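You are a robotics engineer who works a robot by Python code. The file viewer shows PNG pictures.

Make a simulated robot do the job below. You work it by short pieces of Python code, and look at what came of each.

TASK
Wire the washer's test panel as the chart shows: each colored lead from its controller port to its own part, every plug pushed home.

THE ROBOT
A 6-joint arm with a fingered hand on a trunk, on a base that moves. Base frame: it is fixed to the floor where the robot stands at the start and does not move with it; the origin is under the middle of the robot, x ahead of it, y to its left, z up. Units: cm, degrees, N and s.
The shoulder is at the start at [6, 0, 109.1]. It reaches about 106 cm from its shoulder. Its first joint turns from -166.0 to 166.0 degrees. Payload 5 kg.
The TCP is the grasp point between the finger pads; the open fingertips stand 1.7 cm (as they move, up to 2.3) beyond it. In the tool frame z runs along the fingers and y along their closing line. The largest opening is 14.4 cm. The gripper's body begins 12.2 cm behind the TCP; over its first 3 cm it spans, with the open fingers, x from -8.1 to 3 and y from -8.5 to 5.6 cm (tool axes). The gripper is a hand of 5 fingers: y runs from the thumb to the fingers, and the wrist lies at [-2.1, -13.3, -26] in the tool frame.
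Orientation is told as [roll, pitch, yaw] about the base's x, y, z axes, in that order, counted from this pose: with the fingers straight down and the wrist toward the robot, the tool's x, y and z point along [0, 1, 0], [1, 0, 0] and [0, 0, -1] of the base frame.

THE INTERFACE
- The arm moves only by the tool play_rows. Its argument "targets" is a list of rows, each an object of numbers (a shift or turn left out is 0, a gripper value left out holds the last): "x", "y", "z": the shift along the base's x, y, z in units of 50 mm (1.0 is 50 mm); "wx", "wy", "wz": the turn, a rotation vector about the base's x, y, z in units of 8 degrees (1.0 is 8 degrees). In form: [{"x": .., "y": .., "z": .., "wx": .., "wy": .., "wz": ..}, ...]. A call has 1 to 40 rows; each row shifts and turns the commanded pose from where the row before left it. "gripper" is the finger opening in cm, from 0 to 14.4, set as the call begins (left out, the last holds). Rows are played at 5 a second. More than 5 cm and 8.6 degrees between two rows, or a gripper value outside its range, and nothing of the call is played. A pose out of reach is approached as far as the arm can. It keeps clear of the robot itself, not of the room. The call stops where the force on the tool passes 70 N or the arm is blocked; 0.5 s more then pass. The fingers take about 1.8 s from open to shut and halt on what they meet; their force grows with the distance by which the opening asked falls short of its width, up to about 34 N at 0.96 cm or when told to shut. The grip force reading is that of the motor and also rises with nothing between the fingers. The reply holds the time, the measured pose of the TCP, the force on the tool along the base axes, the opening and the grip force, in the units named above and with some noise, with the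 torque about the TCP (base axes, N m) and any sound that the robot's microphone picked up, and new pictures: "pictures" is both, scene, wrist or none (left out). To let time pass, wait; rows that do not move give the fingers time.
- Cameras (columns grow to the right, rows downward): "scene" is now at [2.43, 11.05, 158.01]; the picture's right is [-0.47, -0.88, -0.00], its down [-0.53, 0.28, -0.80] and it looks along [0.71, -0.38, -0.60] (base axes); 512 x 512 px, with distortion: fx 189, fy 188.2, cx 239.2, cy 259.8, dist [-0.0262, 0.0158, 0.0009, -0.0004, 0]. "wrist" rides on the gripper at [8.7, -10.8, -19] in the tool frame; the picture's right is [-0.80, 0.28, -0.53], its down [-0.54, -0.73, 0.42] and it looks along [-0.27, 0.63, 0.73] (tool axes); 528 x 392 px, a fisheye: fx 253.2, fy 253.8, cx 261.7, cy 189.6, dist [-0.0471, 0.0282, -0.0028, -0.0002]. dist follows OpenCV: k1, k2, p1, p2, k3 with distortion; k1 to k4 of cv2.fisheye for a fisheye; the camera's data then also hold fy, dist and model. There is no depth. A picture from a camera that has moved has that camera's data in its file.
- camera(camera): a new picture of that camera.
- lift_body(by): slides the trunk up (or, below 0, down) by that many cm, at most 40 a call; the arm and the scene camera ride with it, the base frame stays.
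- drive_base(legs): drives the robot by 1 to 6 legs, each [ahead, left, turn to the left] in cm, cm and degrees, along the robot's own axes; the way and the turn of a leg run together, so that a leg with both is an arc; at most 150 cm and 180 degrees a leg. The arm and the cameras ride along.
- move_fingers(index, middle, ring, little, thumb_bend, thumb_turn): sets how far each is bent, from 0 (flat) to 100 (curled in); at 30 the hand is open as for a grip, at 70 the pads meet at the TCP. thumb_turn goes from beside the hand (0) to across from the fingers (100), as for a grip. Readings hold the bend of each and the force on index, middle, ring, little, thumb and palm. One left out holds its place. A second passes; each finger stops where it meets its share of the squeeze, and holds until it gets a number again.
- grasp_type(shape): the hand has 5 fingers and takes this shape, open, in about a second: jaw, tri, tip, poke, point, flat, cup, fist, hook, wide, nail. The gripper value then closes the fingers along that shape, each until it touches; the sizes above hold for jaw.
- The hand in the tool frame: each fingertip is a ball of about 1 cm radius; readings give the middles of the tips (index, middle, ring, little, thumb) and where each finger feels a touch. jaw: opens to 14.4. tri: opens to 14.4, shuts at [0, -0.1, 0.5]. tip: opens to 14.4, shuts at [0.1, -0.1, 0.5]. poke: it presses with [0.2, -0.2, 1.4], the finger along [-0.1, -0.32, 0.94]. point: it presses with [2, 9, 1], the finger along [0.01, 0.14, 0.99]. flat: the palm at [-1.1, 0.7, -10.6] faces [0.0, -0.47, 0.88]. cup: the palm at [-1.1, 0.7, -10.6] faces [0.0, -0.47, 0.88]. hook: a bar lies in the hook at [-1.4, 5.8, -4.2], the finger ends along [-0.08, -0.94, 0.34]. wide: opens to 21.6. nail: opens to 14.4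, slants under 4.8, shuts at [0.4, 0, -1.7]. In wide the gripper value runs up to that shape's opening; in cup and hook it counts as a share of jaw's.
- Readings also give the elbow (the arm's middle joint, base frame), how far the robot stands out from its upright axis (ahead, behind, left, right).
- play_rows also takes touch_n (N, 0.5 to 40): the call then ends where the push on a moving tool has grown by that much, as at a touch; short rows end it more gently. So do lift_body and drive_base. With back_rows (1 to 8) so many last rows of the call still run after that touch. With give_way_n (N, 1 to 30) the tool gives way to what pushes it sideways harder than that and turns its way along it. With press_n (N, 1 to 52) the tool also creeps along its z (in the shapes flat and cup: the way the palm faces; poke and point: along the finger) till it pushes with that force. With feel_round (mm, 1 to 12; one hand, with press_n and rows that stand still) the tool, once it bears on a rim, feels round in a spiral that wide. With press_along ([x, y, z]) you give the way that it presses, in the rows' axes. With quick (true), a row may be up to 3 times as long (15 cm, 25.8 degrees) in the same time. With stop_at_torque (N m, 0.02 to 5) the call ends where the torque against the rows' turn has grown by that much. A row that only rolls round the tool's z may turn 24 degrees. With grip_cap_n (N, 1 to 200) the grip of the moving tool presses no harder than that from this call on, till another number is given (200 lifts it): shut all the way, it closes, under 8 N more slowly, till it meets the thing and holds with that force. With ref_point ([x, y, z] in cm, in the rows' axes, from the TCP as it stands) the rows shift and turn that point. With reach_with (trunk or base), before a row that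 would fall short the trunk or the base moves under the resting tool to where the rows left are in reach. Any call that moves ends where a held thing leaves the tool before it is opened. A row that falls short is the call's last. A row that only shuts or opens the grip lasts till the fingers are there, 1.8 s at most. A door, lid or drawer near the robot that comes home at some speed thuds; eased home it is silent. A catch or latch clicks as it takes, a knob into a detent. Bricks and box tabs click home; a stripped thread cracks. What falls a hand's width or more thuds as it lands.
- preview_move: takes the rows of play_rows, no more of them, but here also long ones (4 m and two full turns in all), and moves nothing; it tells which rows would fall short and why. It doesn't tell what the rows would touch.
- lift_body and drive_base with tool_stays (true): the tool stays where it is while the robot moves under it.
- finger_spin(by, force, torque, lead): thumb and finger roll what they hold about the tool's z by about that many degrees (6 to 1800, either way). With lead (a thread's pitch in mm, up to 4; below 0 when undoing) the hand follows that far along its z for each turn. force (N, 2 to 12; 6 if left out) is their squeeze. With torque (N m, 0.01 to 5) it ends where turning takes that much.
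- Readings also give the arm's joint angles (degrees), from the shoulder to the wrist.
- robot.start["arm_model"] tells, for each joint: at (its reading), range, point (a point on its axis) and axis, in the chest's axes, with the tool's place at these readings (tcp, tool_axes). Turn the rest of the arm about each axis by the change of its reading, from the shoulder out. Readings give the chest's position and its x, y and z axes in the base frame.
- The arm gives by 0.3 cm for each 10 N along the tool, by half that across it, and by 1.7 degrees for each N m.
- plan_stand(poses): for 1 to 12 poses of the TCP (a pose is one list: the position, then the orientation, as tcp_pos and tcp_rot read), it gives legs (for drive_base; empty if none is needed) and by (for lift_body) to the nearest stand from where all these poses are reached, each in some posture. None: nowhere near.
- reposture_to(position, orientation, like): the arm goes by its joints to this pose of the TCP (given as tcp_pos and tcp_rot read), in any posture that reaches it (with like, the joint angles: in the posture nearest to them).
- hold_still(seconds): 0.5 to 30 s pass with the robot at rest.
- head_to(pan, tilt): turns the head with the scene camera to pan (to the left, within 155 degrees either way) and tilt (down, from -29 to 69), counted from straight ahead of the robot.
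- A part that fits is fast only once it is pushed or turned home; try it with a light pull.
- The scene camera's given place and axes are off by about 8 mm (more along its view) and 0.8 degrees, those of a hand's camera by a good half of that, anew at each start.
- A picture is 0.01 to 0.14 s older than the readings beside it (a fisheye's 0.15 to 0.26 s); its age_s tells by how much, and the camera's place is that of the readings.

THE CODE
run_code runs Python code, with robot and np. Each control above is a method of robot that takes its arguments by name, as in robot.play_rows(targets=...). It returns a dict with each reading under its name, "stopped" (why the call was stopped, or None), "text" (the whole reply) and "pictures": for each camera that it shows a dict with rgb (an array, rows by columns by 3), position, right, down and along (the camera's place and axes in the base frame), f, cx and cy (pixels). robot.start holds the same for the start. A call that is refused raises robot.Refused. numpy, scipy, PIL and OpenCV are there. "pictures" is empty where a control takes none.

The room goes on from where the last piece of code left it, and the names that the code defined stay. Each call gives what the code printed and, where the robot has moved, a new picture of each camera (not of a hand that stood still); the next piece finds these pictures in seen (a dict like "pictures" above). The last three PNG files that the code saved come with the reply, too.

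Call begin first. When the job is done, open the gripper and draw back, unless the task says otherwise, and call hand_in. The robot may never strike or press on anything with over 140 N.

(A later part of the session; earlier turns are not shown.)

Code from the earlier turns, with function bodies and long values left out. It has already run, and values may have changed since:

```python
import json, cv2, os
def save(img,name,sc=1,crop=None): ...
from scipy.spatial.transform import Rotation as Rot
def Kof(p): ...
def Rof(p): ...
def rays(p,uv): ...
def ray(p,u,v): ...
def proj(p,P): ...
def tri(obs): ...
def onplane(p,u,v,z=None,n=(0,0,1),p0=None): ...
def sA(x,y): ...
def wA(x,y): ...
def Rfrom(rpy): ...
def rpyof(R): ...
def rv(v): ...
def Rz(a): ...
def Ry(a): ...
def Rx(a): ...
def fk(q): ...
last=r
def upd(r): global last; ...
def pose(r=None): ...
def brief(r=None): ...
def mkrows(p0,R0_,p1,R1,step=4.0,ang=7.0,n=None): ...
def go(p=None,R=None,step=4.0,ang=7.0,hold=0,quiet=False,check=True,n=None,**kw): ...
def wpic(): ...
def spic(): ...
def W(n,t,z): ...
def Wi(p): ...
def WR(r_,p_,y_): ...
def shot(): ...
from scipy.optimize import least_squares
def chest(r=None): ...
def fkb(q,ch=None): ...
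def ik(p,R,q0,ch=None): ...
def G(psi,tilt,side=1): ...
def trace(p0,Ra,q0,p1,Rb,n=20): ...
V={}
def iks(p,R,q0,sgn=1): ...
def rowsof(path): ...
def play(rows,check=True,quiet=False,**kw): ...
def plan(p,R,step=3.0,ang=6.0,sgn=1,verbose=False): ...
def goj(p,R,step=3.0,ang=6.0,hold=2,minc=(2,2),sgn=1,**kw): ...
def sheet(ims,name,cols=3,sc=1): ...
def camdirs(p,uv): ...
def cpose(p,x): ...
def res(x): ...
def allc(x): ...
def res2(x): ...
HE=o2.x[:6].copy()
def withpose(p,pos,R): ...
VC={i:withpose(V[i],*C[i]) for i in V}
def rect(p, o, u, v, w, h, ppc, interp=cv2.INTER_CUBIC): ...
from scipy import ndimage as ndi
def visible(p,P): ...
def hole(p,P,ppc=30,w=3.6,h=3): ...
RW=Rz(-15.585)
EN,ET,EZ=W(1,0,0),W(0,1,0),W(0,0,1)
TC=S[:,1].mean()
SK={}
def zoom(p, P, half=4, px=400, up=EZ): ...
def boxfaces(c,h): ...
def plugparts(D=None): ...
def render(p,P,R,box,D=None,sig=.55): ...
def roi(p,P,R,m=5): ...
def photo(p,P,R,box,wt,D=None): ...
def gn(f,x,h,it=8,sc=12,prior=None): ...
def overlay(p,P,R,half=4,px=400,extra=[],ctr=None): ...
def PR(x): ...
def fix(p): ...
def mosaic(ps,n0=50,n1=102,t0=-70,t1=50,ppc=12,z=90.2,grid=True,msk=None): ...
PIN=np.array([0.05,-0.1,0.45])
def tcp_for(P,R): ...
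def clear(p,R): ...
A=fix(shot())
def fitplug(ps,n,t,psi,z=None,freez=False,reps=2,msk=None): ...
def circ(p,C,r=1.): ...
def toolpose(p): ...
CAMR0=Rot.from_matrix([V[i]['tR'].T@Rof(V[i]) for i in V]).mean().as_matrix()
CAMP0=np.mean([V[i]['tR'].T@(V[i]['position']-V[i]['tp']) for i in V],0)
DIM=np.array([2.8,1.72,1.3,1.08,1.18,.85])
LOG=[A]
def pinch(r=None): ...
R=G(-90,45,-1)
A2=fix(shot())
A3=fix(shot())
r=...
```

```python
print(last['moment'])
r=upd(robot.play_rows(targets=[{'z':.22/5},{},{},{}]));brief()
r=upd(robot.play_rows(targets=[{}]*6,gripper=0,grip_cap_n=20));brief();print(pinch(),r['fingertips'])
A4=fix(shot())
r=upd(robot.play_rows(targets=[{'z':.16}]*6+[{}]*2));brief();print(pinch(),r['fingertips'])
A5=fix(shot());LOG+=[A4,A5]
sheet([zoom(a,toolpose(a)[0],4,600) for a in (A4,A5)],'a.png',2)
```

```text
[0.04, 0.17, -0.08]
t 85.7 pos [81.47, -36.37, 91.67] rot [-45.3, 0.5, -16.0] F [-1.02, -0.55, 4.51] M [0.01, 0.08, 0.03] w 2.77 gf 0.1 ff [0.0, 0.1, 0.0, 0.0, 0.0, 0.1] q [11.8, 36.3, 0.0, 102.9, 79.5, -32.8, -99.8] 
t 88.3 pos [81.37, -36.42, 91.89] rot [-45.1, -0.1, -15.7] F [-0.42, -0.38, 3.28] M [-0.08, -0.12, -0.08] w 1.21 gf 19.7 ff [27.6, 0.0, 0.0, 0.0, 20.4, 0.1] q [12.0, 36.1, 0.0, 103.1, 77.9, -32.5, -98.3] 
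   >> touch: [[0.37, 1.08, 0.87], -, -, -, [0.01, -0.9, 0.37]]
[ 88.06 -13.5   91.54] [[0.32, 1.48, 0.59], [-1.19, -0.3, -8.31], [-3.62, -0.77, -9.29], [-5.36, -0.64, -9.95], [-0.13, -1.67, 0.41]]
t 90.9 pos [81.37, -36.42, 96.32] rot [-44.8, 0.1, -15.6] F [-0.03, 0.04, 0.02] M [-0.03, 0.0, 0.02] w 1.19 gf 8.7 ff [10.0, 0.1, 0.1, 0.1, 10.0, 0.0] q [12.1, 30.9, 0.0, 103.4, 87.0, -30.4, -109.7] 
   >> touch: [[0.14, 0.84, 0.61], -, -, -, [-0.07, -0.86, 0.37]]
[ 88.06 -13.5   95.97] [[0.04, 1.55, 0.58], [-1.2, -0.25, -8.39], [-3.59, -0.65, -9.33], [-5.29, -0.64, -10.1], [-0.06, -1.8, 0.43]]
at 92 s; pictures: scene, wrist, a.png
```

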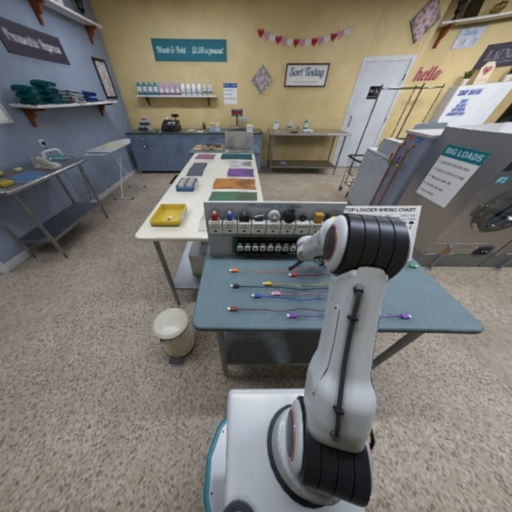

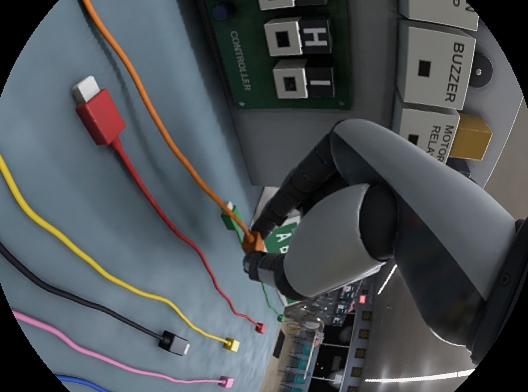

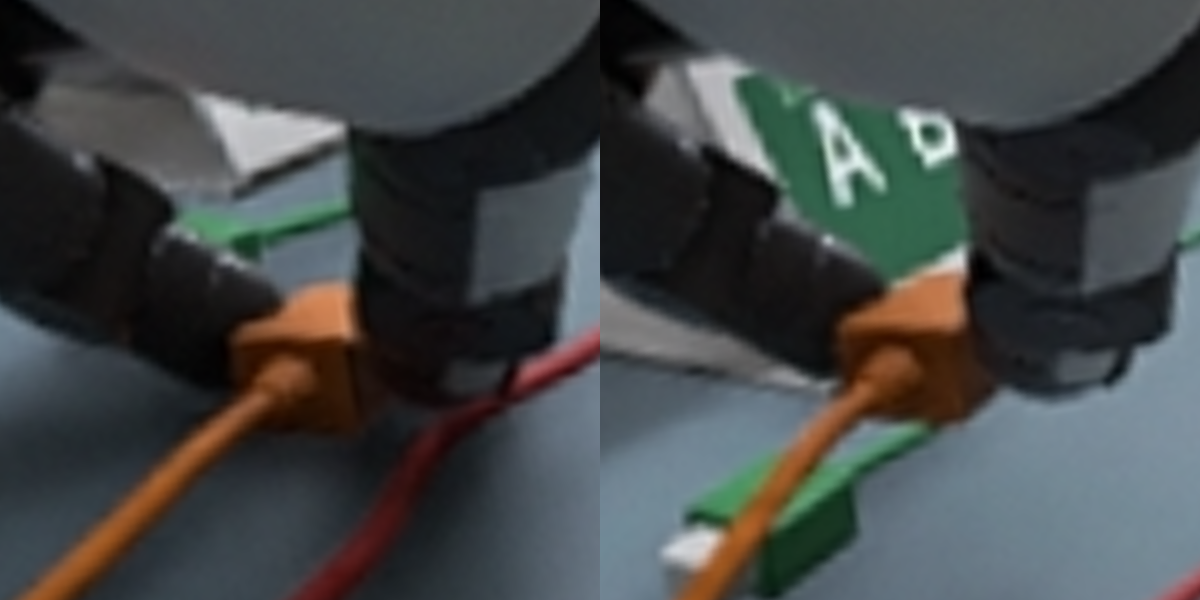

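```python
HUE={'orange':(215,115,50),'red':(185,50,55),'green':(50,140,65),'yellow':(225,200,60),'pink':(230,140,190),'blue':(50,90,200),'purple':(130,60,190),'brown':(130,80,60),'black':(50,50,55)}
def nominal(side,tilt,back=.3,down=.45):
    # plug pose in the tool frame
    Rp=(G(0,tilt,side).T@RW); return PIN+Rp@np.array([back,0,-down]),Rp
P0,Rp0=nominal(-1,45)
ims=[]
for a in (A2,A3,A4,A5):
    tp,tR=toolpose(a)
    if a is A5: ims.append(overlay(a,tp+tR@P0,tR@Rp0,3,600))
    else: ims.append(overlay(a,*PR([88.1,-13.8,90.7,-90]),3,600))
sheet(ims,'a.png',2)
```

```text
at 92 s; pictures: a.png
```

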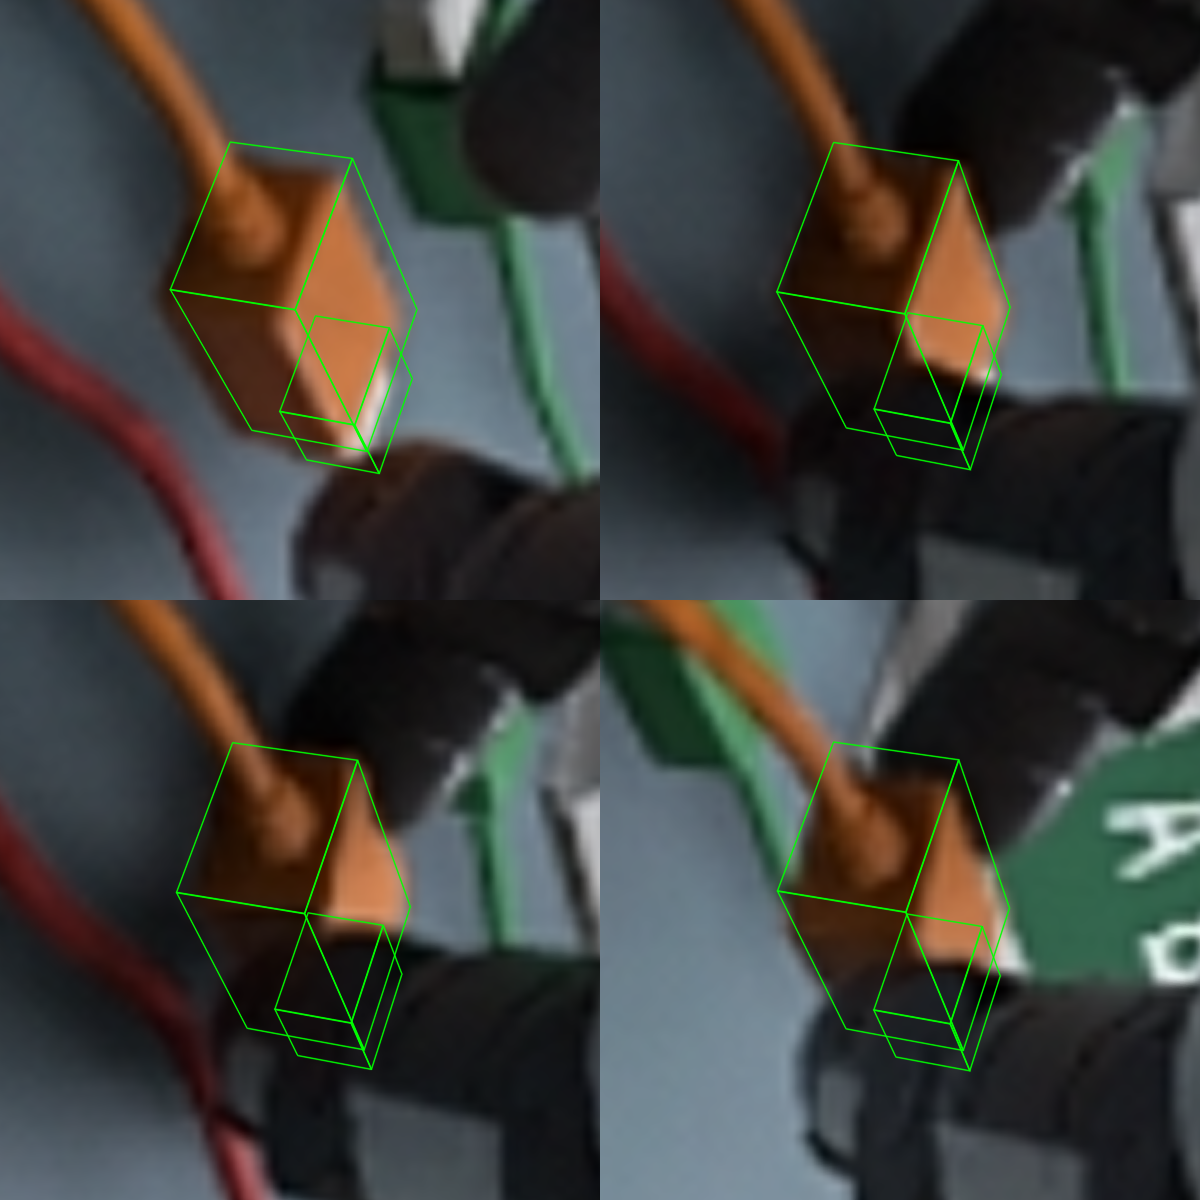

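```python
ZT=90.1;ZP=90.72
SG=-1
R=G(-90,45,-1)
goj(tcp_for(W(86,-11,101),R),R,sgn=SG,step=2)
R=G(0,45,-1)
path,c=plan(tcp_for(W(89.5,1.85,98.75),R),R,sgn=SG,step=2,ang=4,verbose=True);print(np.array([Wi(p) for p,_ in path])[::3])
r=play(rowsof(path)+[{}]*3)
A=fix(shot());LOG.append(A);tp,tR=toolpose(A)
save(A['rgb'],'b.png',8,(200,190,320,310))
sheet([overlay(A,tp+tR@P0,tR@Rp0,3,600),overlay(A,tp+tR@P0,None,8,600)],'a.png',2)
```

```text
t 93.2 pos [80.29, -33.51, 101.49] rot [-44.8, 0.0, -15.9] F [-0.09, 0.15, 0.26] M [-0.03, -0.01, 0.01] w 1.09 gf 9.3 ff [11.4, 0.0, 0.1, 0.1, 11.3, 0.0] q [9.7, 23.2, 0.0, 107.0, 97.3, -32.4, -118.2] 
   >> touch: [[0.05, 0.73, 0.72], -, -, -, [-0.25, -0.88, 0.43]]
hyb 23 clear [-1.02  4.55] q1 [ 28.  32.   0.  97. -92. -68.  21.]
[[ 86.34 -10.71 101.49]
 [ 86.72  -9.06 101.18]
 [ 87.09  -7.4  100.87]
 [ 87.47  -5.75 100.56]
 [ 87.84  -4.1  100.24]
 [ 88.22  -2.45  99.93]
 [ 88.59  -0.8   99.62]
 [ 88.97   0.85  99.31]]
t 98.9 pos [86.34, -21.96, 99.05] rot [-45.2, 0.0, 74.6] F [0.23, 0.19, -0.22] M [-0.01, 0.01, 0.0] w 1.15 gf 9.4 ff [12.2, 0.0, 0.0, 0.1, 12.5, 0.0] q [27.9, 31.6, 0.0, 98.0, -91.4, -67.6, 20.6] 
   >> touch: [[0.21, 0.88, 0.64], -, -, -, [0.05, -0.87, 0.37]]
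at 100 s; pictures: scene, wrist, b.png, a.png
```

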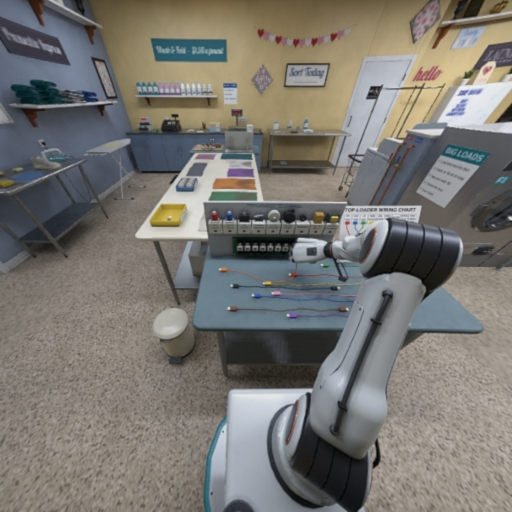

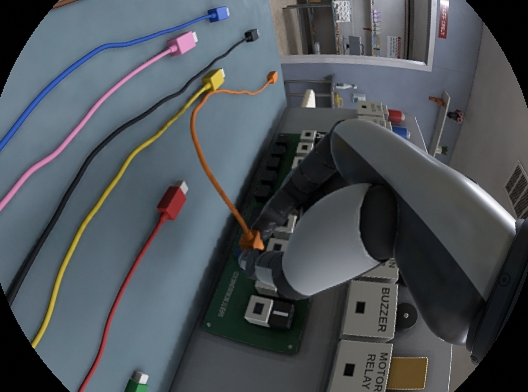

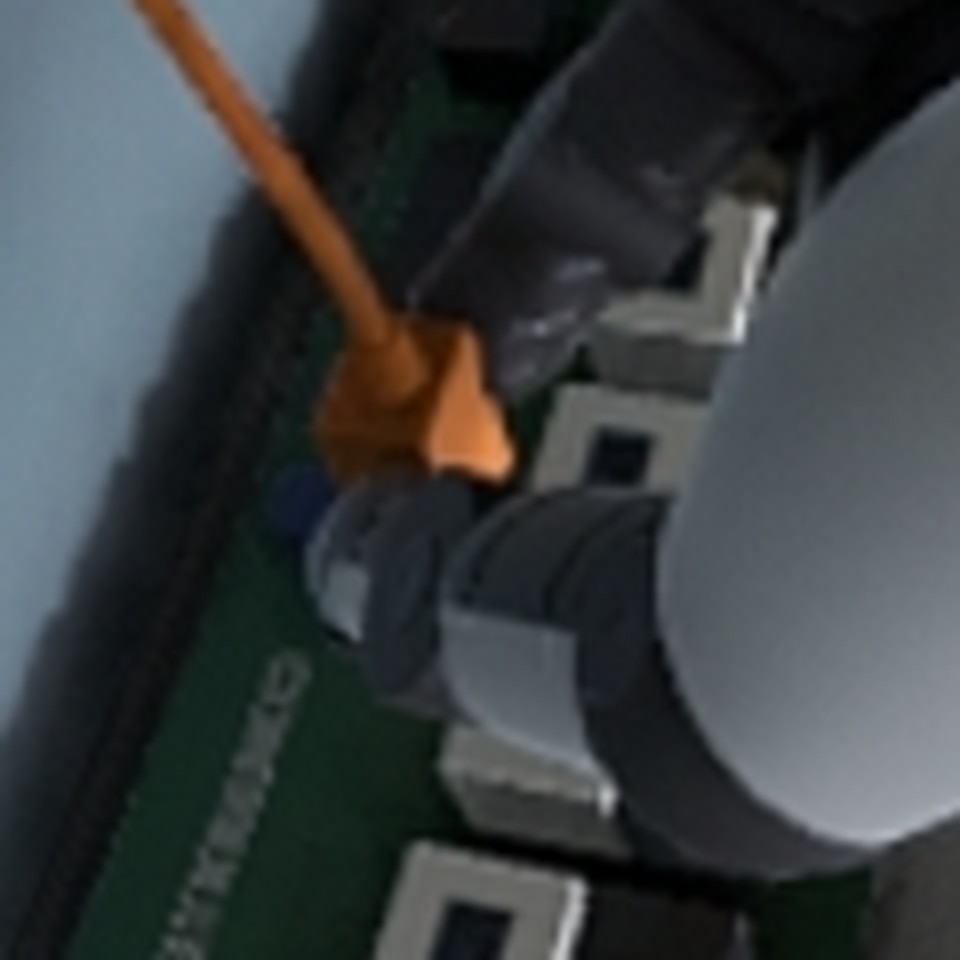

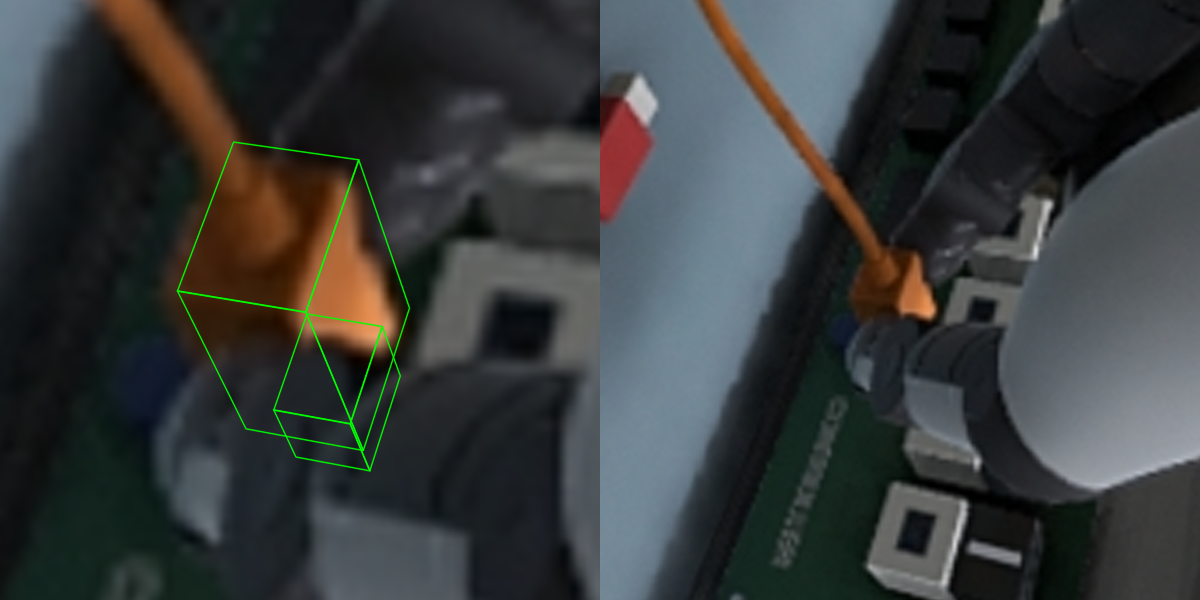

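```python
def polymask(polys,sc=1,off=(0,0)):
    m=np.full((392*4,528*4),255,np.uint8)
    for pl in polys: cv2.fillPoly(m,[np.round((np.array(pl)/sc+off)*4).astype(np.int32)],0)
    return cv2.resize(m,(528,392),interpolation=cv2.INTER_AREA)
def photo2(p,P,R,box,wt,B):
    x0,y0,x1,y1=box;A=render(p,P,R,box).reshape(14,-1).T;I=p['rgb'][y0:y1,x0:x1].reshape(-1,3).astype(float);w=wt.ravel()[:,None]
    I2=I-A[:,:1]*B.reshape(-1,3);Aw=A[:,1:]*w
    c=np.linalg.solve(Aw.T@Aw+1e-2*np.eye(13),Aw.T@(I2*w)+1e-2*I.mean(0)[None]);return ((A[:,1:]@c-I2)*w).ravel()
def bgof(p,P,R,box,dil=1):
    x0,y0,x1,y1=box;fg=(render(p,P,R,box)[0]<.97).astype(np.uint8)
    if dil: fg=cv2.dilate(fg,np.array([[0,1,0],[1,1,1],[0,1,0]],np.uint8),iterations=dil)
    return cv2.inpaint(np.ascontiguousarray(p['rgb'][y0:y1,x0:x1]),fg,2,cv2.INPAINT_TELEA).astype(float)
def hp(x,P0,Rp0): return P0+Rp0@x[:3],Rp0@rv(x[3:])
def fithand(ps,P0,Rp0,msk,x0=None,sd=(.3,.1,.25,5,10,5),reps=3):
    x=np.zeros(6) if x0 is None else np.array(x0,float)
    def wp(p,x):
        tp,tR=toolpose(p);a,b=hp(x,P0,Rp0);return tp+tR@a,tR@b
    for rep in range(reps):
        Bx=[roi(p,*wp(p,x),m=6) for p in ps];Wt=[(msk[b[1]:b[3],b[0]:b[2]]>200)*1. for b in Bx];Bg=[bgof(p,*wp(p,x),b) for p,b in zip(ps,Bx)]
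        x,e=gn(lambda x:np.concatenate([photo2(p,*wp(p,x),b,w,g) for p,b,w,g in zip(ps,Bx,Wt,Bg)]),x,[.04,.04,.04,2,2,2],6,prior=(np.zeros(6),sd))
    return x,e,wp
MN=polymask([[(280,560),(330,480),(395,458),(470,455),(530,480),(960,480),(960,960),(280,960)]],8,(200,190))
for ps in ([A],[A5],[A,A5]):
    x,e,wp=fithand(ps,P0,Rp0,MN);print(x,e,'nose',hp(x,np.zeros(3),np.eye(3))[0]+rv(x[3:])@[2.48,0,0])
sheet([overlay(a,*wp(a,x),3,600) for a in (A,A5)],'a.png',2)
for k in ('G','F','I','U7','U8'):
    P,sc=hole(A,W(*SK[k]));print(k,Wi(P)-SK[k],sc)
```

```text
[ 0.37  0.03 -0.23 -0.58 -0.93 -1.74] 6.965456695236112 nose [ 2.85 -0.05 -0.19]
[ 0.38 -0.03 -0.12 -6.36  1.79  3.91] 9.989708298469377 nose [ 2.86  0.13 -0.2 ]
[ 0.54  0.05 -0.2  -6.76  0.03  0.72] 10.099165507570888 nose [ 3.02  0.08 -0.2 ]
G [ 0.   -0.02  0.18] 0.62400687
F [ 0.   -0.15  0.25] 0.58819747
I [-0.   -0.08  0.22] 0.98831457
U7 [-0.   -0.12  0.15] 0.99192035
U8 [-0.   -0.08  0.15] 0.99034894
at 100 s; pictures: a.png
```

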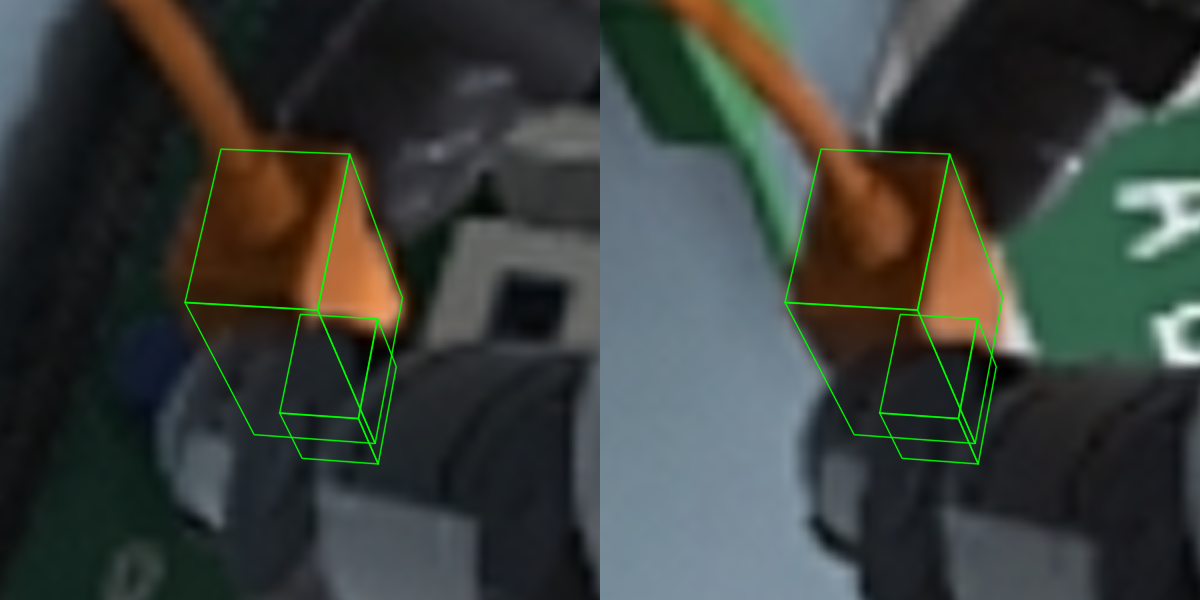

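```python
def unfix(p):
    R=Rof(p)@rv(HE[3:]).T; return withpose(p,p['position']-R@HE[:3],R)
def sockobs(p,thr=.9,dmax=45):
    o=[]
    for k in SK:
        X=W(*SK[k])
        if not visible(p,X) or np.linalg.norm(p['position']-X)>dmax: continue
        P,sc=hole(p,X,ppc=50)
        if sc>thr: o.append((k,proj(p,P)))
    return o
def hole(p,P,ppc=30,w=3.4,h=2.9):
    o=P+ET*w/2+EZ*h/2
    im=rect(p,o,-ET,-EZ,w,h,ppc,cv2.INTER_LINEAR).astype(float).mean(2)
    T=np.ones((int(1.9*ppc)|1,int(2.3*ppc)|1),np.float32);cy,cx=T.shape[0]//2,T.shape[1]//2
    T[cy-int(.49*ppc):cy+int(.49*ppc)+1,cx-int(.67*ppc):cx+int(.67*ppc)+1]=0
    T=ndi.gaussian_filter(T,ppc/15)
    sc=cv2.matchTemplate(im.astype(np.float32),T,cv2.TM_CCOEFF_NORMED)
    y,x=np.unravel_index(sc.argmax(),sc.shape)
    return o-ET*(x+cx+.5)/ppc-EZ*(y+cy+.5)/ppc,sc.max()
CAL=[(V[i],sockobs(VC[i])) for i in V]+[(unfix(p),sockobs(p)) for p in LOG]
CAL=[c for c in CAL if c[1]];print([len(c[1]) for c in CAL])
def skpos(k,y): 
    s_=SK[k];return W(s_[0]+y[0]+y[3]*(s_[1]-TC)*.01,s_[1]+y[1],s_[2]+y[2]+(y[4] if k[0]=='U' else 0))
def res3(x):
    o=[]
    for j,(p,ob) in enumerate(CAL):
        pos,R=cpose(p,x[:6]);y=x[11+6*j:17+6*j];q=withpose(p,pos+y[:3],rv(y[3:])@R)
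        o.append((proj(q,np.array([skpos(k,x[6:11]) for k,_ in ob]))-np.array([u for _,u in ob])).ravel()/.15)
    return np.r_[np.concatenate(o),(x[11:].reshape(-1,6)/[.04,.04,.04,.07,.07,.07]).ravel(),(x[3:6]-HE[3:])/.06]
o3=least_squares(res3,np.r_[HE,np.zeros(5+6*len(CAL))],loss='soft_l1',f_scale=2)
print(HE,'\n',o3.x[:11],'\n',np.sqrt(np.diag(np.linalg.inv(o3.jac.T@o3.jac)))[:11]);print(o3.x[11:].reshape(-1,6),np.sqrt((o3.fun**2).mean()))
```

```text
[10, 15, 11, 12, 8, 13, 14, 9, 12, 6, 3, 3, 4, 4, 4, 3, 3]
[-0.04  0.07  0.59 -0.44  0.19  0.14] 
 [-0.09  0.    0.47 -0.43  0.25  0.09 -0.04  0.01  0.11 -0.2   0.01] 
 [0.02 0.02 0.04 0.03 0.03 0.03 0.03 0.02 0.03 0.07 0.01]
[[-0.02 -0.02  0.01 -0.03 -0.   -0.02]
 [-0.08  0.02 -0.03  0.01  0.08  0.04]
 [-0.05 -0.07  0.06 -0.05 -0.05 -0.09]
 [ 0.02 -0.03  0.03 -0.   -0.04 -0.09]
 [ 0.04  0.03  0.   -0.06  0.03  0.08]
 [-0.    0.02  0.01  0.02  0.01 -0.04]
 [ 0.01 -0.02  0.09 -0.03  0.01 -0.08]
 [-0.04  0.01 -0.01  0.01  0.11 -0.06]
 [-0.02  0.05  0.02  0.02  0.02 -0.02]
 [ 0.    0.02 -0.04  0.04  0.04  0.09]
 [ 0.01 -0.03 -0.01 -0.03 -0.   -0.06]
 [ 0.01  0.01 -0.01  0.01  0.    0.01]
 [ 0.12 -0.07  0.02  0.02  0.01  0.01]
 [ 0.04 -0.02 -0.08  0.05  0.09  0.  ]
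 [-0.01  0.06 -0.01  0.02 -0.01  0.02]
 [-0.04 -0.01  0.   -0.03  0.01 -0.04]
 [ 0.03  0.07 -0.05 -0.02  0.07  0.09]] 0.5637885291185393
at 100 s; pictures: none, as the robot has not moved
```

```python
RAW=[unfix(p) for p in LOG];Araw=unfix(A)
HE=o3.x[:6].copy();SK={k:Wi(skpos(k,o3.x[6:11])) for k in SK};NF=SK['E'][0]
CAMRc=CAMR0@rv(HE[3:]);CAMPc=CAMP0+CAMR0@HE[:3]
LOG=[fix(p) for p in RAW];A=fix(Araw);VC={i:fix(V[i]) for i in V}
print(SK['H'])
x,e,wp=fithand([A],P0,Rp0,MN);print(x,e)
NOSE=np.array([DIM[0]/2+DIM[3],0,0])
a,b=hp(x,P0,Rp0);NT=a+b@NOSE;print(NT)
def nose(r=None):
    p,R=pose(r);return Wi(p+R@NT)
R=G(0,45,-1)
def settle(p,R,tries=2,tol=.06):
    # commanded pose carries on between calls, so correct by measured error
    go(p,R,step=1.5,ang=3,hold=3,quiet=True)
    for i in range(tries):
        rs=[pose(upd(robot.hold_still(seconds=.5))) for _ in range(2)]
        pm=np.mean([a for a,_ in rs],0);Rm=Rot.from_matrix([b for _,b in rs]).mean().as_matrix()
        if np.linalg.norm(pm-p)<tol: break
        upd(robot.play_rows(targets=mkrows(pm,Rm,p,R,n=1)+[{}]*2))
settle(W(*(SK['H']-[1,0,0]))-R@NT,R);brief();print(nose()-SK['H'])
A=fix(shot());LOG.append(A)
x,e,wp=fithand([A],P0,Rp0,MN);print(x,e,Wi(wp(A,x)[0]+wp(A,x)[1]@NOSE)-SK['H'])
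def holepoly(k): return [W(*(SK[k]+[0,a*.68,b*.5])) for a,b in((1,1),(1,-1),(-1,-1),(-1,1))]
save(overlay(A,*wp(A,x),6,900,extra=[holepoly(k) for k in 'FGHI']),'a.png')
```

```text
[96.72  1.87 98.37]
[ 0.27  0.01 -0.22 -0.44 -1.01 -1.69] 6.950340079815767
[-1.67 -0.17  3.05]
t 104.6 pos [89.75, -22.82, 99.45] rot [-45.0, -0.1, 74.6] F [0.03, -0.21, 0.23] M [0.02, -0.06, 0.0] w 1.22 gf 9.1 ff [9.3, 0.0, 0.1, 0.0, 9.2, 0.0] q [26.3, 35.5, 0.0, 90.6, -92.8, -67.7, 25.2] 
   >> touch: [[-0.04, 0.76, 0.54], -, -, -, [-0.21, -0.91, 0.39]]
[-0.81  0.11  0.1 ]
[ 0.4  -0.05 -0.05 -9.31 -2.06  5.21] 5.95962073942288 [-0.75  0.36  0.19]
at 105 s; pictures: scene, wrist, a.png
```

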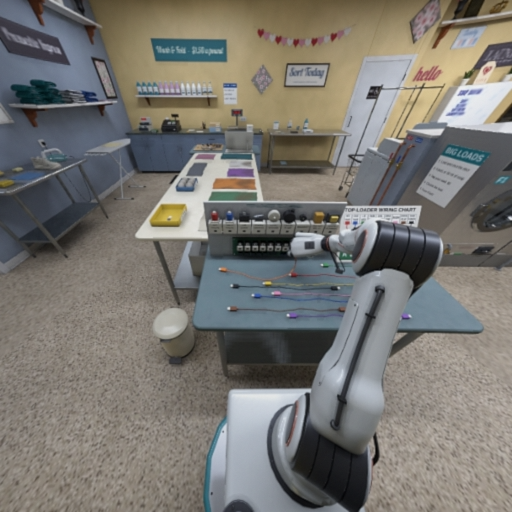

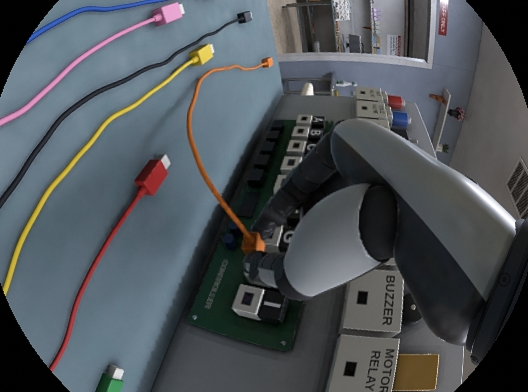

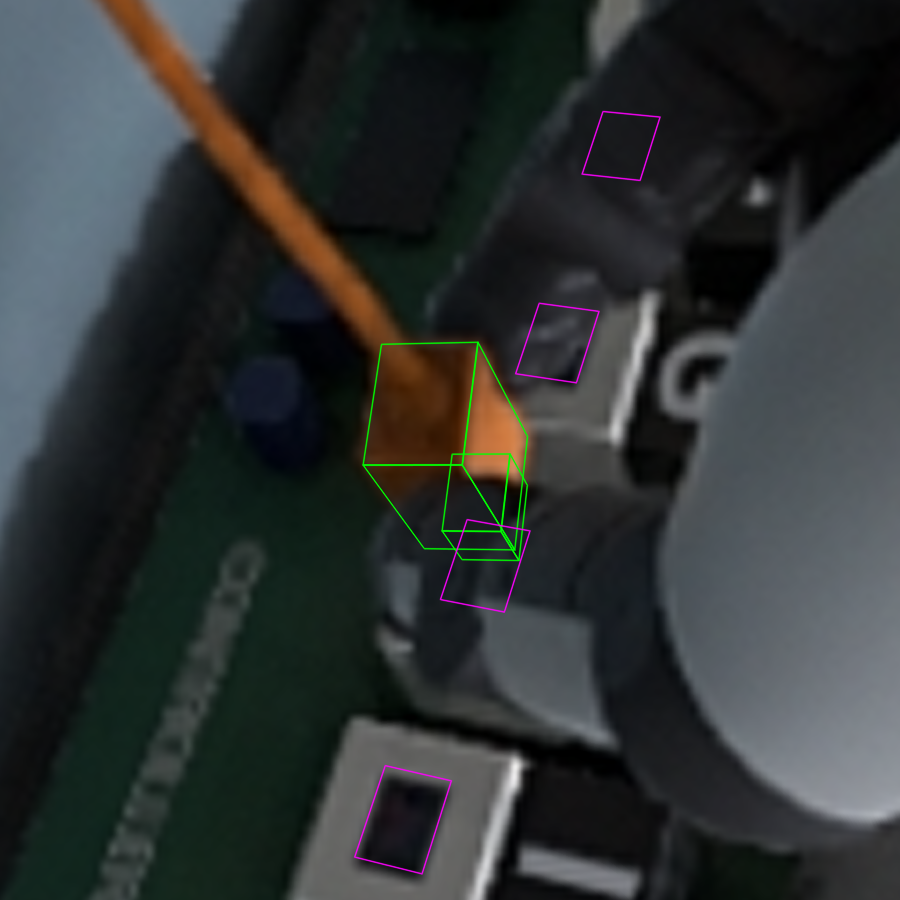

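```python
As=[]
for i in range(4):
    A=fix(shot());As.append(A)
    x,e,wp=fithand([A],P0,Rp0,MN);print(x,round(e,1),Wi(wp(A,x)[0]+wp(A,x)[1]@NOSE)-SK['H'],A['tips'][0],A['tips'][4],last['finger forces'],nose()-SK['H'])
sheet([overlay(a,wp(a,x)[0],None,2.5,500) for a in As+[LOG[-2],LOG[-3]]],'a.png',3)
```

```text
[ 0.43 -0.04 -0.06 -9.36 -2.16  4.86] 5.5 [-0.72  0.36  0.18] [0.09 1.5  0.55] [-0.45 -1.9   0.41] [9.3, 0.1, 0.1, 0.2, 9.2, 0.0] [-0.82  0.11  0.09]
[ 0.4  -0.04 -0.05 -8.79 -2.04  5.55] 6.4 [-0.75  0.39  0.19] [0.09 1.5  0.55] [-0.45 -1.9   0.41] [9.3, 0.0, 0.0, 0.0, 9.2, 0.0] [-0.82  0.11  0.09]
[ 0.41 -0.06 -0.05 -9.48 -2.13  4.89] 5.7 [-0.75  0.34  0.19] [0.09 1.5  0.55] [-0.45 -1.9   0.41] [9.3, 0.0, 0.0, 0.0, 9.2, 0.0] [-0.82  0.11  0.09]
[ 0.41 -0.04 -0.06 -9.05 -2.02  5.13] 6.0 [-0.73  0.37  0.19] [0.09 1.5  0.55] [-0.45 -1.9   0.41] [9.3, 0.0, 0.1, 0.0, 9.2, 0.1] [-0.82  0.11  0.1 ]
at 107 s; pictures: scene, wrist, a.png
```

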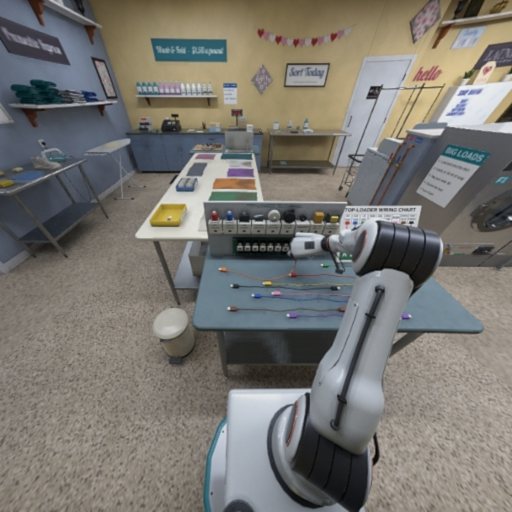

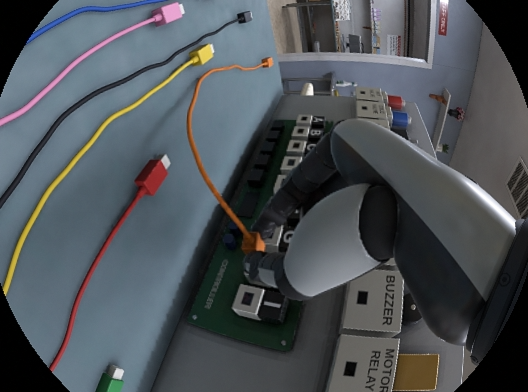

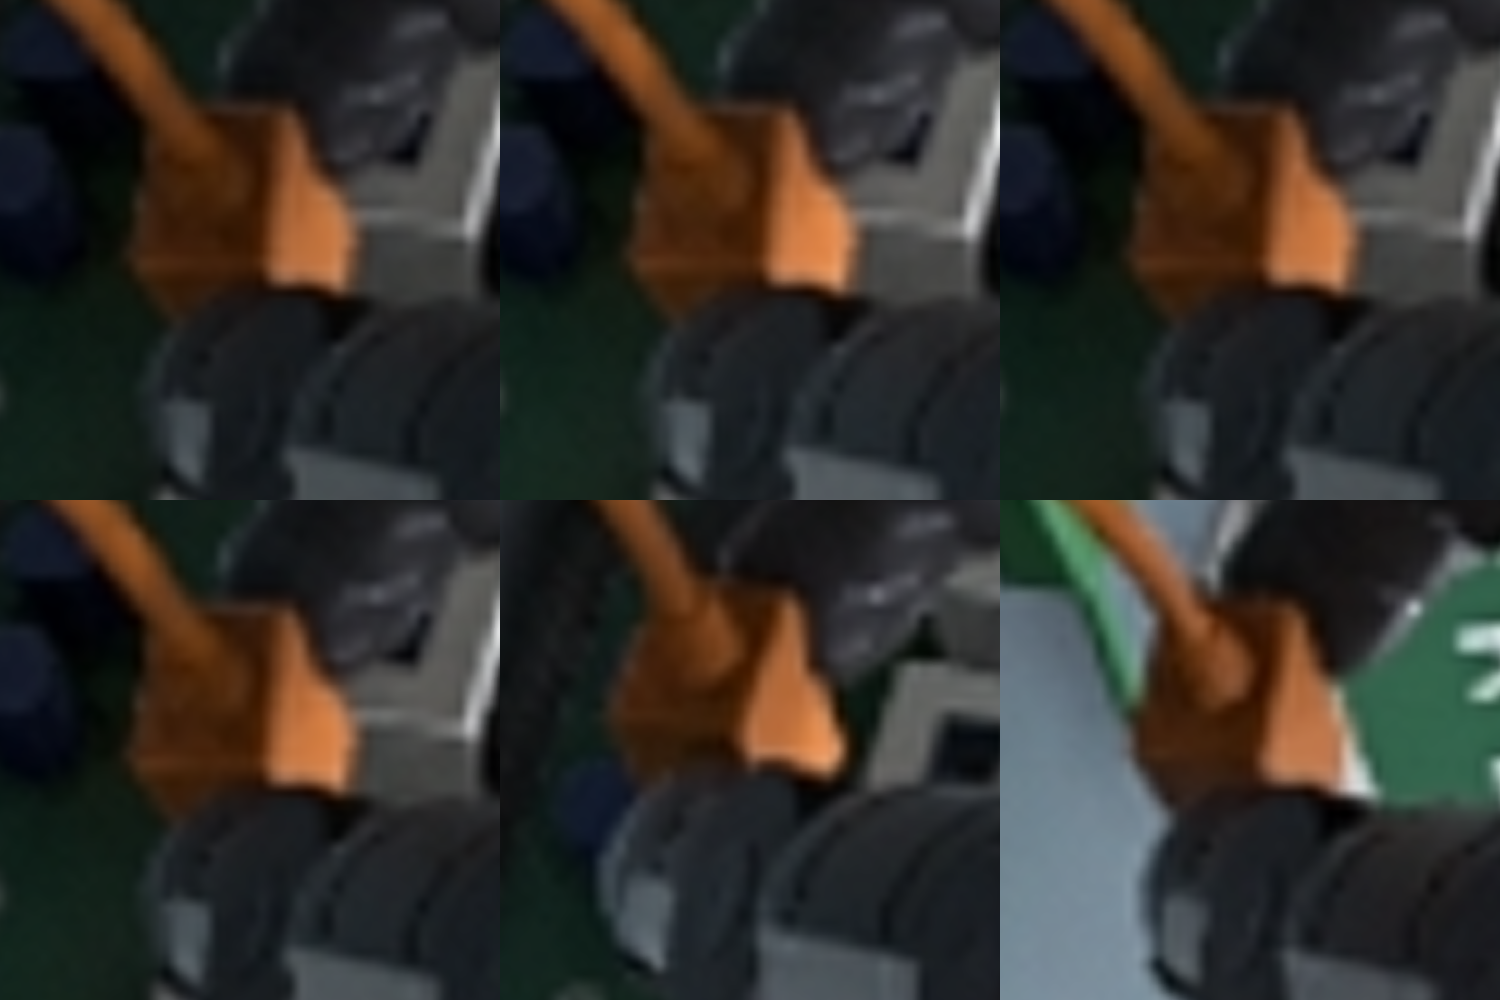

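```python
def rel(dp=(0,0,0),dR=None,n=None,hold=2,**kw):
    rows=mkrows(np.zeros(3),np.eye(3),np.array(dp,float),np.eye(3) if dR is None else dR,1.0,3,n)+[{}]*hold
    return play(rows,check=False,quiet=True,**kw)
def measure(k,x0=None):
    A=fix(shot());x,e,wp=fithand([A],P0,Rp0,MSK,x0)
    P,Rp=wp(A,x);N=P+Rp@NOSE
    return A,x,e,P,Rp,Wi(N)-SK[k],np.degrees(Rot.from_matrix(RW.T@Rp).as_rotvec())
def align(k,stand=.6,its=3,x0=None,maxang=15):
    for i in range(its+1):
        A,x,e,P,Rp,d,ang=measure(k,x0);x0=x
        print('inhand',x,round(e,1),'nose',d,'ang',ang,'tips',A['tips'][0],A['tips'][4])
        if i==its or (np.abs(d[1:]).max()<.07 and abs(d[0]+stand)<.15 and np.abs(ang).max()<2): break
        if np.abs(ang).max()>maxang or np.abs(d[1:]).max()>2: print('too far off');break
        dR=RW@Rp.T;tp,tR=toolpose(A);N=P+Rp@NOSE
        Nn=W(*(SK[k]-[stand,0,0]));rel(Nn+dR@(tp-N)-tp,dR,hold=3)
    return A,x,P,Rp
MSK=MN
A,x,P,Rp=align('H',x0=x);brief()
save(overlay(A,P,Rp,5,800,extra=[holepoly(k) for k in 'FGHI']),'a.png')
```

```text
inhand [ 0.4  -0.07 -0.04 -9.8  -2.28  4.28] 6.0 nose [-0.74  0.3   0.22] ang [-9.67 -2.29  4.5 ] tips [0.09 1.5  0.55] [-0.45 -1.9   0.41]
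inhand [ 0.14 -0.15 -0.02 -6.93 -1.4   5.03] 7.1 nose [-0.87 -0.06  0.03] ang [2.78 0.54 0.74] tips [0.09 1.56 0.53] [-0.29 -1.79  0.43]
inhand [ 0.1  -0.17 -0.02 -7.89 -0.44  6.02] 6.3 nose [-0.7   0.06 -0.07] ang [-1.08  1.09  0.86] tips [0.14 1.49 0.57] [-0.29 -1.79  0.43]
inhand [ 0.17 -0.14 -0.03 -8.8  -1.09  5.39] 6.9 nose [-0.59 -0.25  0.01] ang [-0.93 -0.43 -0.89] tips [0.14 1.49 0.57] [-0.29 -1.79  0.43]
t 112.7 pos [90.15, -23.07, 99.32] rot [-44.0, -7.8, 68.2] F [0.21, 0.46, -0.23] M [0.0, 0.0, 0.02] w 1.27 gf 9.4 ff [9.4, 0.0, 0.0, 0.0, 9.5, 0.0] q [27.3, 36.6, 0.0, 91.9, -85.0, -68.2, 27.1] 
   >> touch: [[0.12, 0.84, 0.51], -, -, -, [-0.26, -0.93, 0.41]]
at 113 s; pictures: scene, wrist, a.png
```

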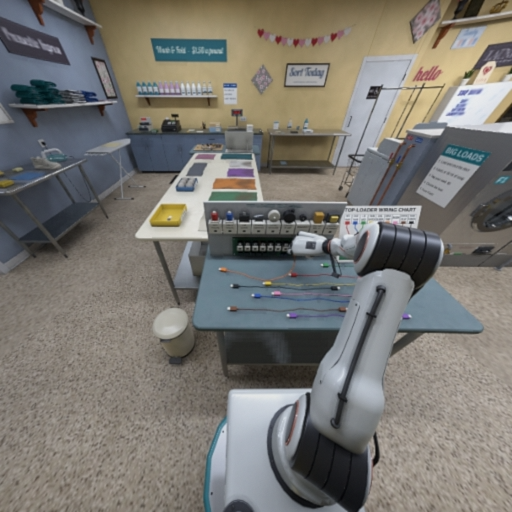

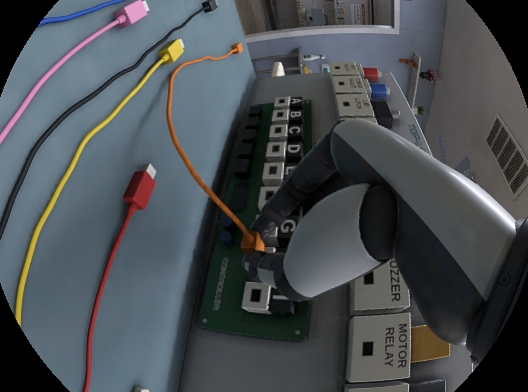

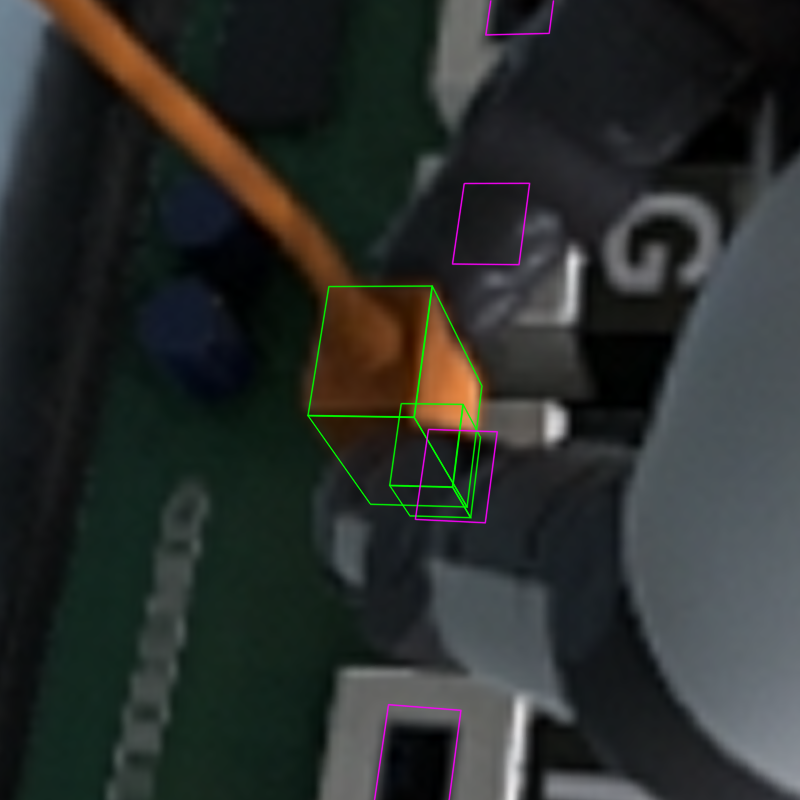

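```python
a,b=hp(x,P0,Rp0);NT=a+b@NOSE
rel(W(0,.15,.03));print(nose()-SK['H'])
r=play(mkrows(np.zeros(3),np.eye(3),W(1.9,0,0),np.eye(3),n=13),check=False,touch_n=3);print(nose()-SK['H'],Wi(r['contact_force']),r['fingertips'])
A,x,e,P,Rp,d,ang=measure('H',x);print(x,e,d,ang,Wi(last['mean force']))
save(overlay(A,P,Rp,5,800,extra=[holepoly(k) for k in 'FGHI']),'a.png')
```

```text
[-0.31  0.05  0.08]
t 115.5 pos [90.88, -23.17, 99.32] rot [-44.0, -7.8, 68.2] F [-1.4, -1.0, -0.5] M [-0.03, 0.05, -0.04] w 1.3 gf 12.8 ff [12.5, 0.0, 0.0, 0.1, 13.5, 0.0] q [26.9, 37.3, 0.0, 90.6, -85.2, -67.9, 27.8] STOP:stopped in row 7: the force on the tool changed by as much as was asked; the commanded pose now lies on the row's line, as far along as the tool got
   >> touch: [[0.03, 0.75, 0.52], -, -, -, [-0.21, -1.0, 0.38]]
   >> stopped in row 7: the force on the tool changed by as much as was asked; the commanded pose now lies on the row's line, as far along as the tool got
[ 0.25 -0.01  0.1 ] [-1.08 -1.34 -0.5 ] [[0.08, 1.48, 0.49], [-1.23, -0.31, -8.25], [-3.59, -0.65, -9.33], [-5.29, -0.64, -10.1], [-0.29, -1.79, 0.43]]
[ 0.48 -0.   -0.12 -8.2  -0.87  4.8 ] 5.936499369683284 [ 0.5   0.02 -0.03] [-0.35 -0.22 -1.51] [-0.88 -1.31 -0.12]
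at 116 s; pictures: scene, wrist, a.png
```

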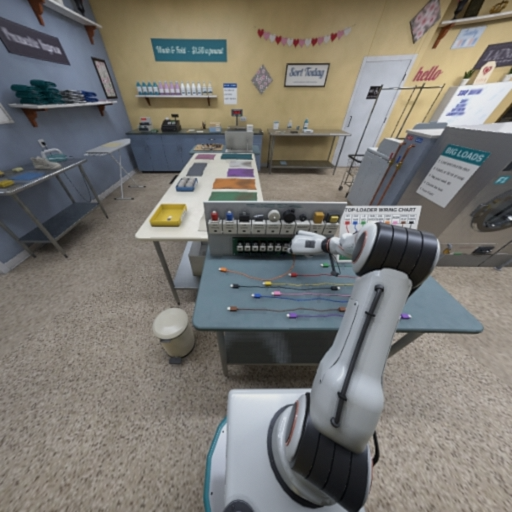

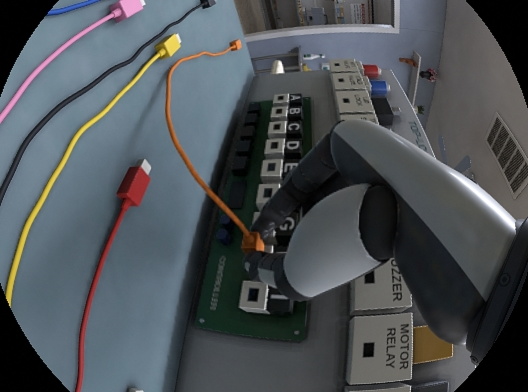

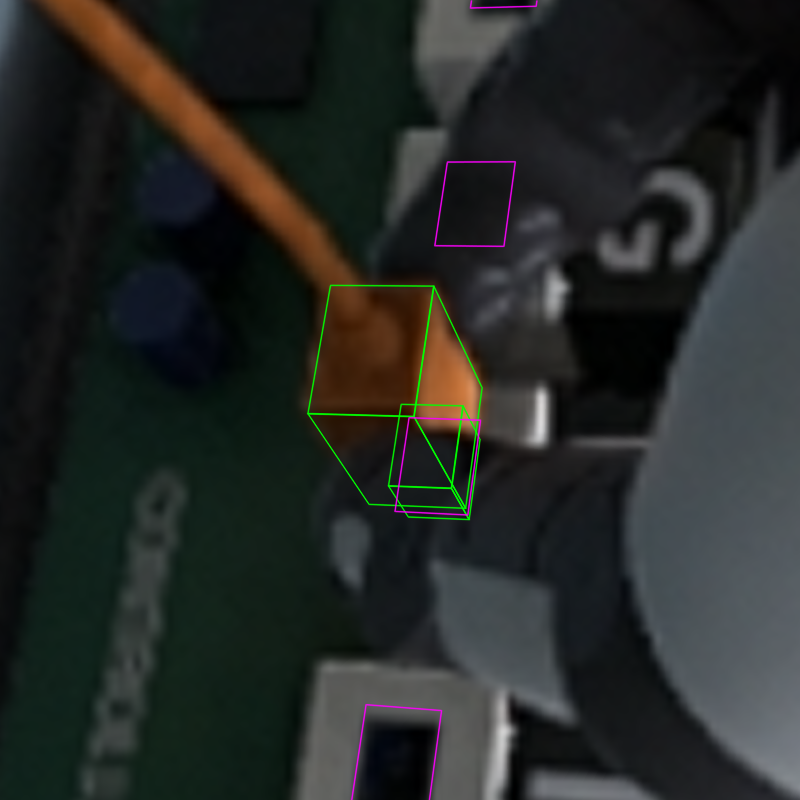

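```python
def sounds(r): return [l for l in r['text'].split('\n') if 'sound' in l or 'click' in l or 'heard' in l]
def stepin(k,fmax=12,dstep=.15,nmax=14):
    F=Wi(last.get('mean force',last['contact_force']))
    for i in range(nmax):
        lat=np.clip(F[1:]*.04,-.08,.08)
        r=rel(W(dstep,*lat),n=1,hold=3);F=Wi(r['mean force'])
        print(nose()-SK[k],'F',F,'tips',r['fingertips'][0],r['fingertips'][4],r['finger forces'][0],sounds(r))
        if -F[0]>fmax or r['stopped']: break
stepin('H',10)
A,x,e,P,Rp,d,ang=measure('H',x);print(x,e,d,ang,Wi(last['mean force']))
save(overlay(A,P,Rp,5,800,extra=[holepoly(k) for k in 'FGHI']),'a.png')
```

```text
[0.24 0.   0.01] F [-2.85 -0.86  0.44] tips [0.08, 1.54, 0.62] [-0.3, -1.67, 0.41] 19.7 []
[0.48 0.05 0.04] F [-5.23 -1.27  0.45] tips [0.08, 1.54, 0.62] [-0.3, -1.67, 0.41] 19.8 []
[ 0.61 -0.05  0.19] F [-4.81 -1.31  0.26] tips [0.08, 1.54, 0.62] [-0.3, -1.67, 0.41] 20.0 []
[ 0.67 -0.07  0.18] F [-6.85 -0.64  0.98] tips [0.08, 1.54, 0.62] [-0.3, -1.67, 0.41] 20.6 []
[ 0.81 -0.08  0.13] F [-8.59 -0.87  0.82] tips [0.08, 1.54, 0.62] [-0.3, -1.67, 0.41] 20.9 []
[0.78 0.11 0.24] F [-10.16   0.33   1.27] tips [0.08, 1.54, 0.62] [-0.3, -1.67, 0.41] 21.4 []
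[ 0.26 -0.07 -0.05 -6.92  0.56  5.98] 6.321646960886263 [0.83 0.04 0.07] [0.95 1.27 0.04] [-10.2    0.04   1.17]
at 122 s; pictures: scene, wrist, a.png
```

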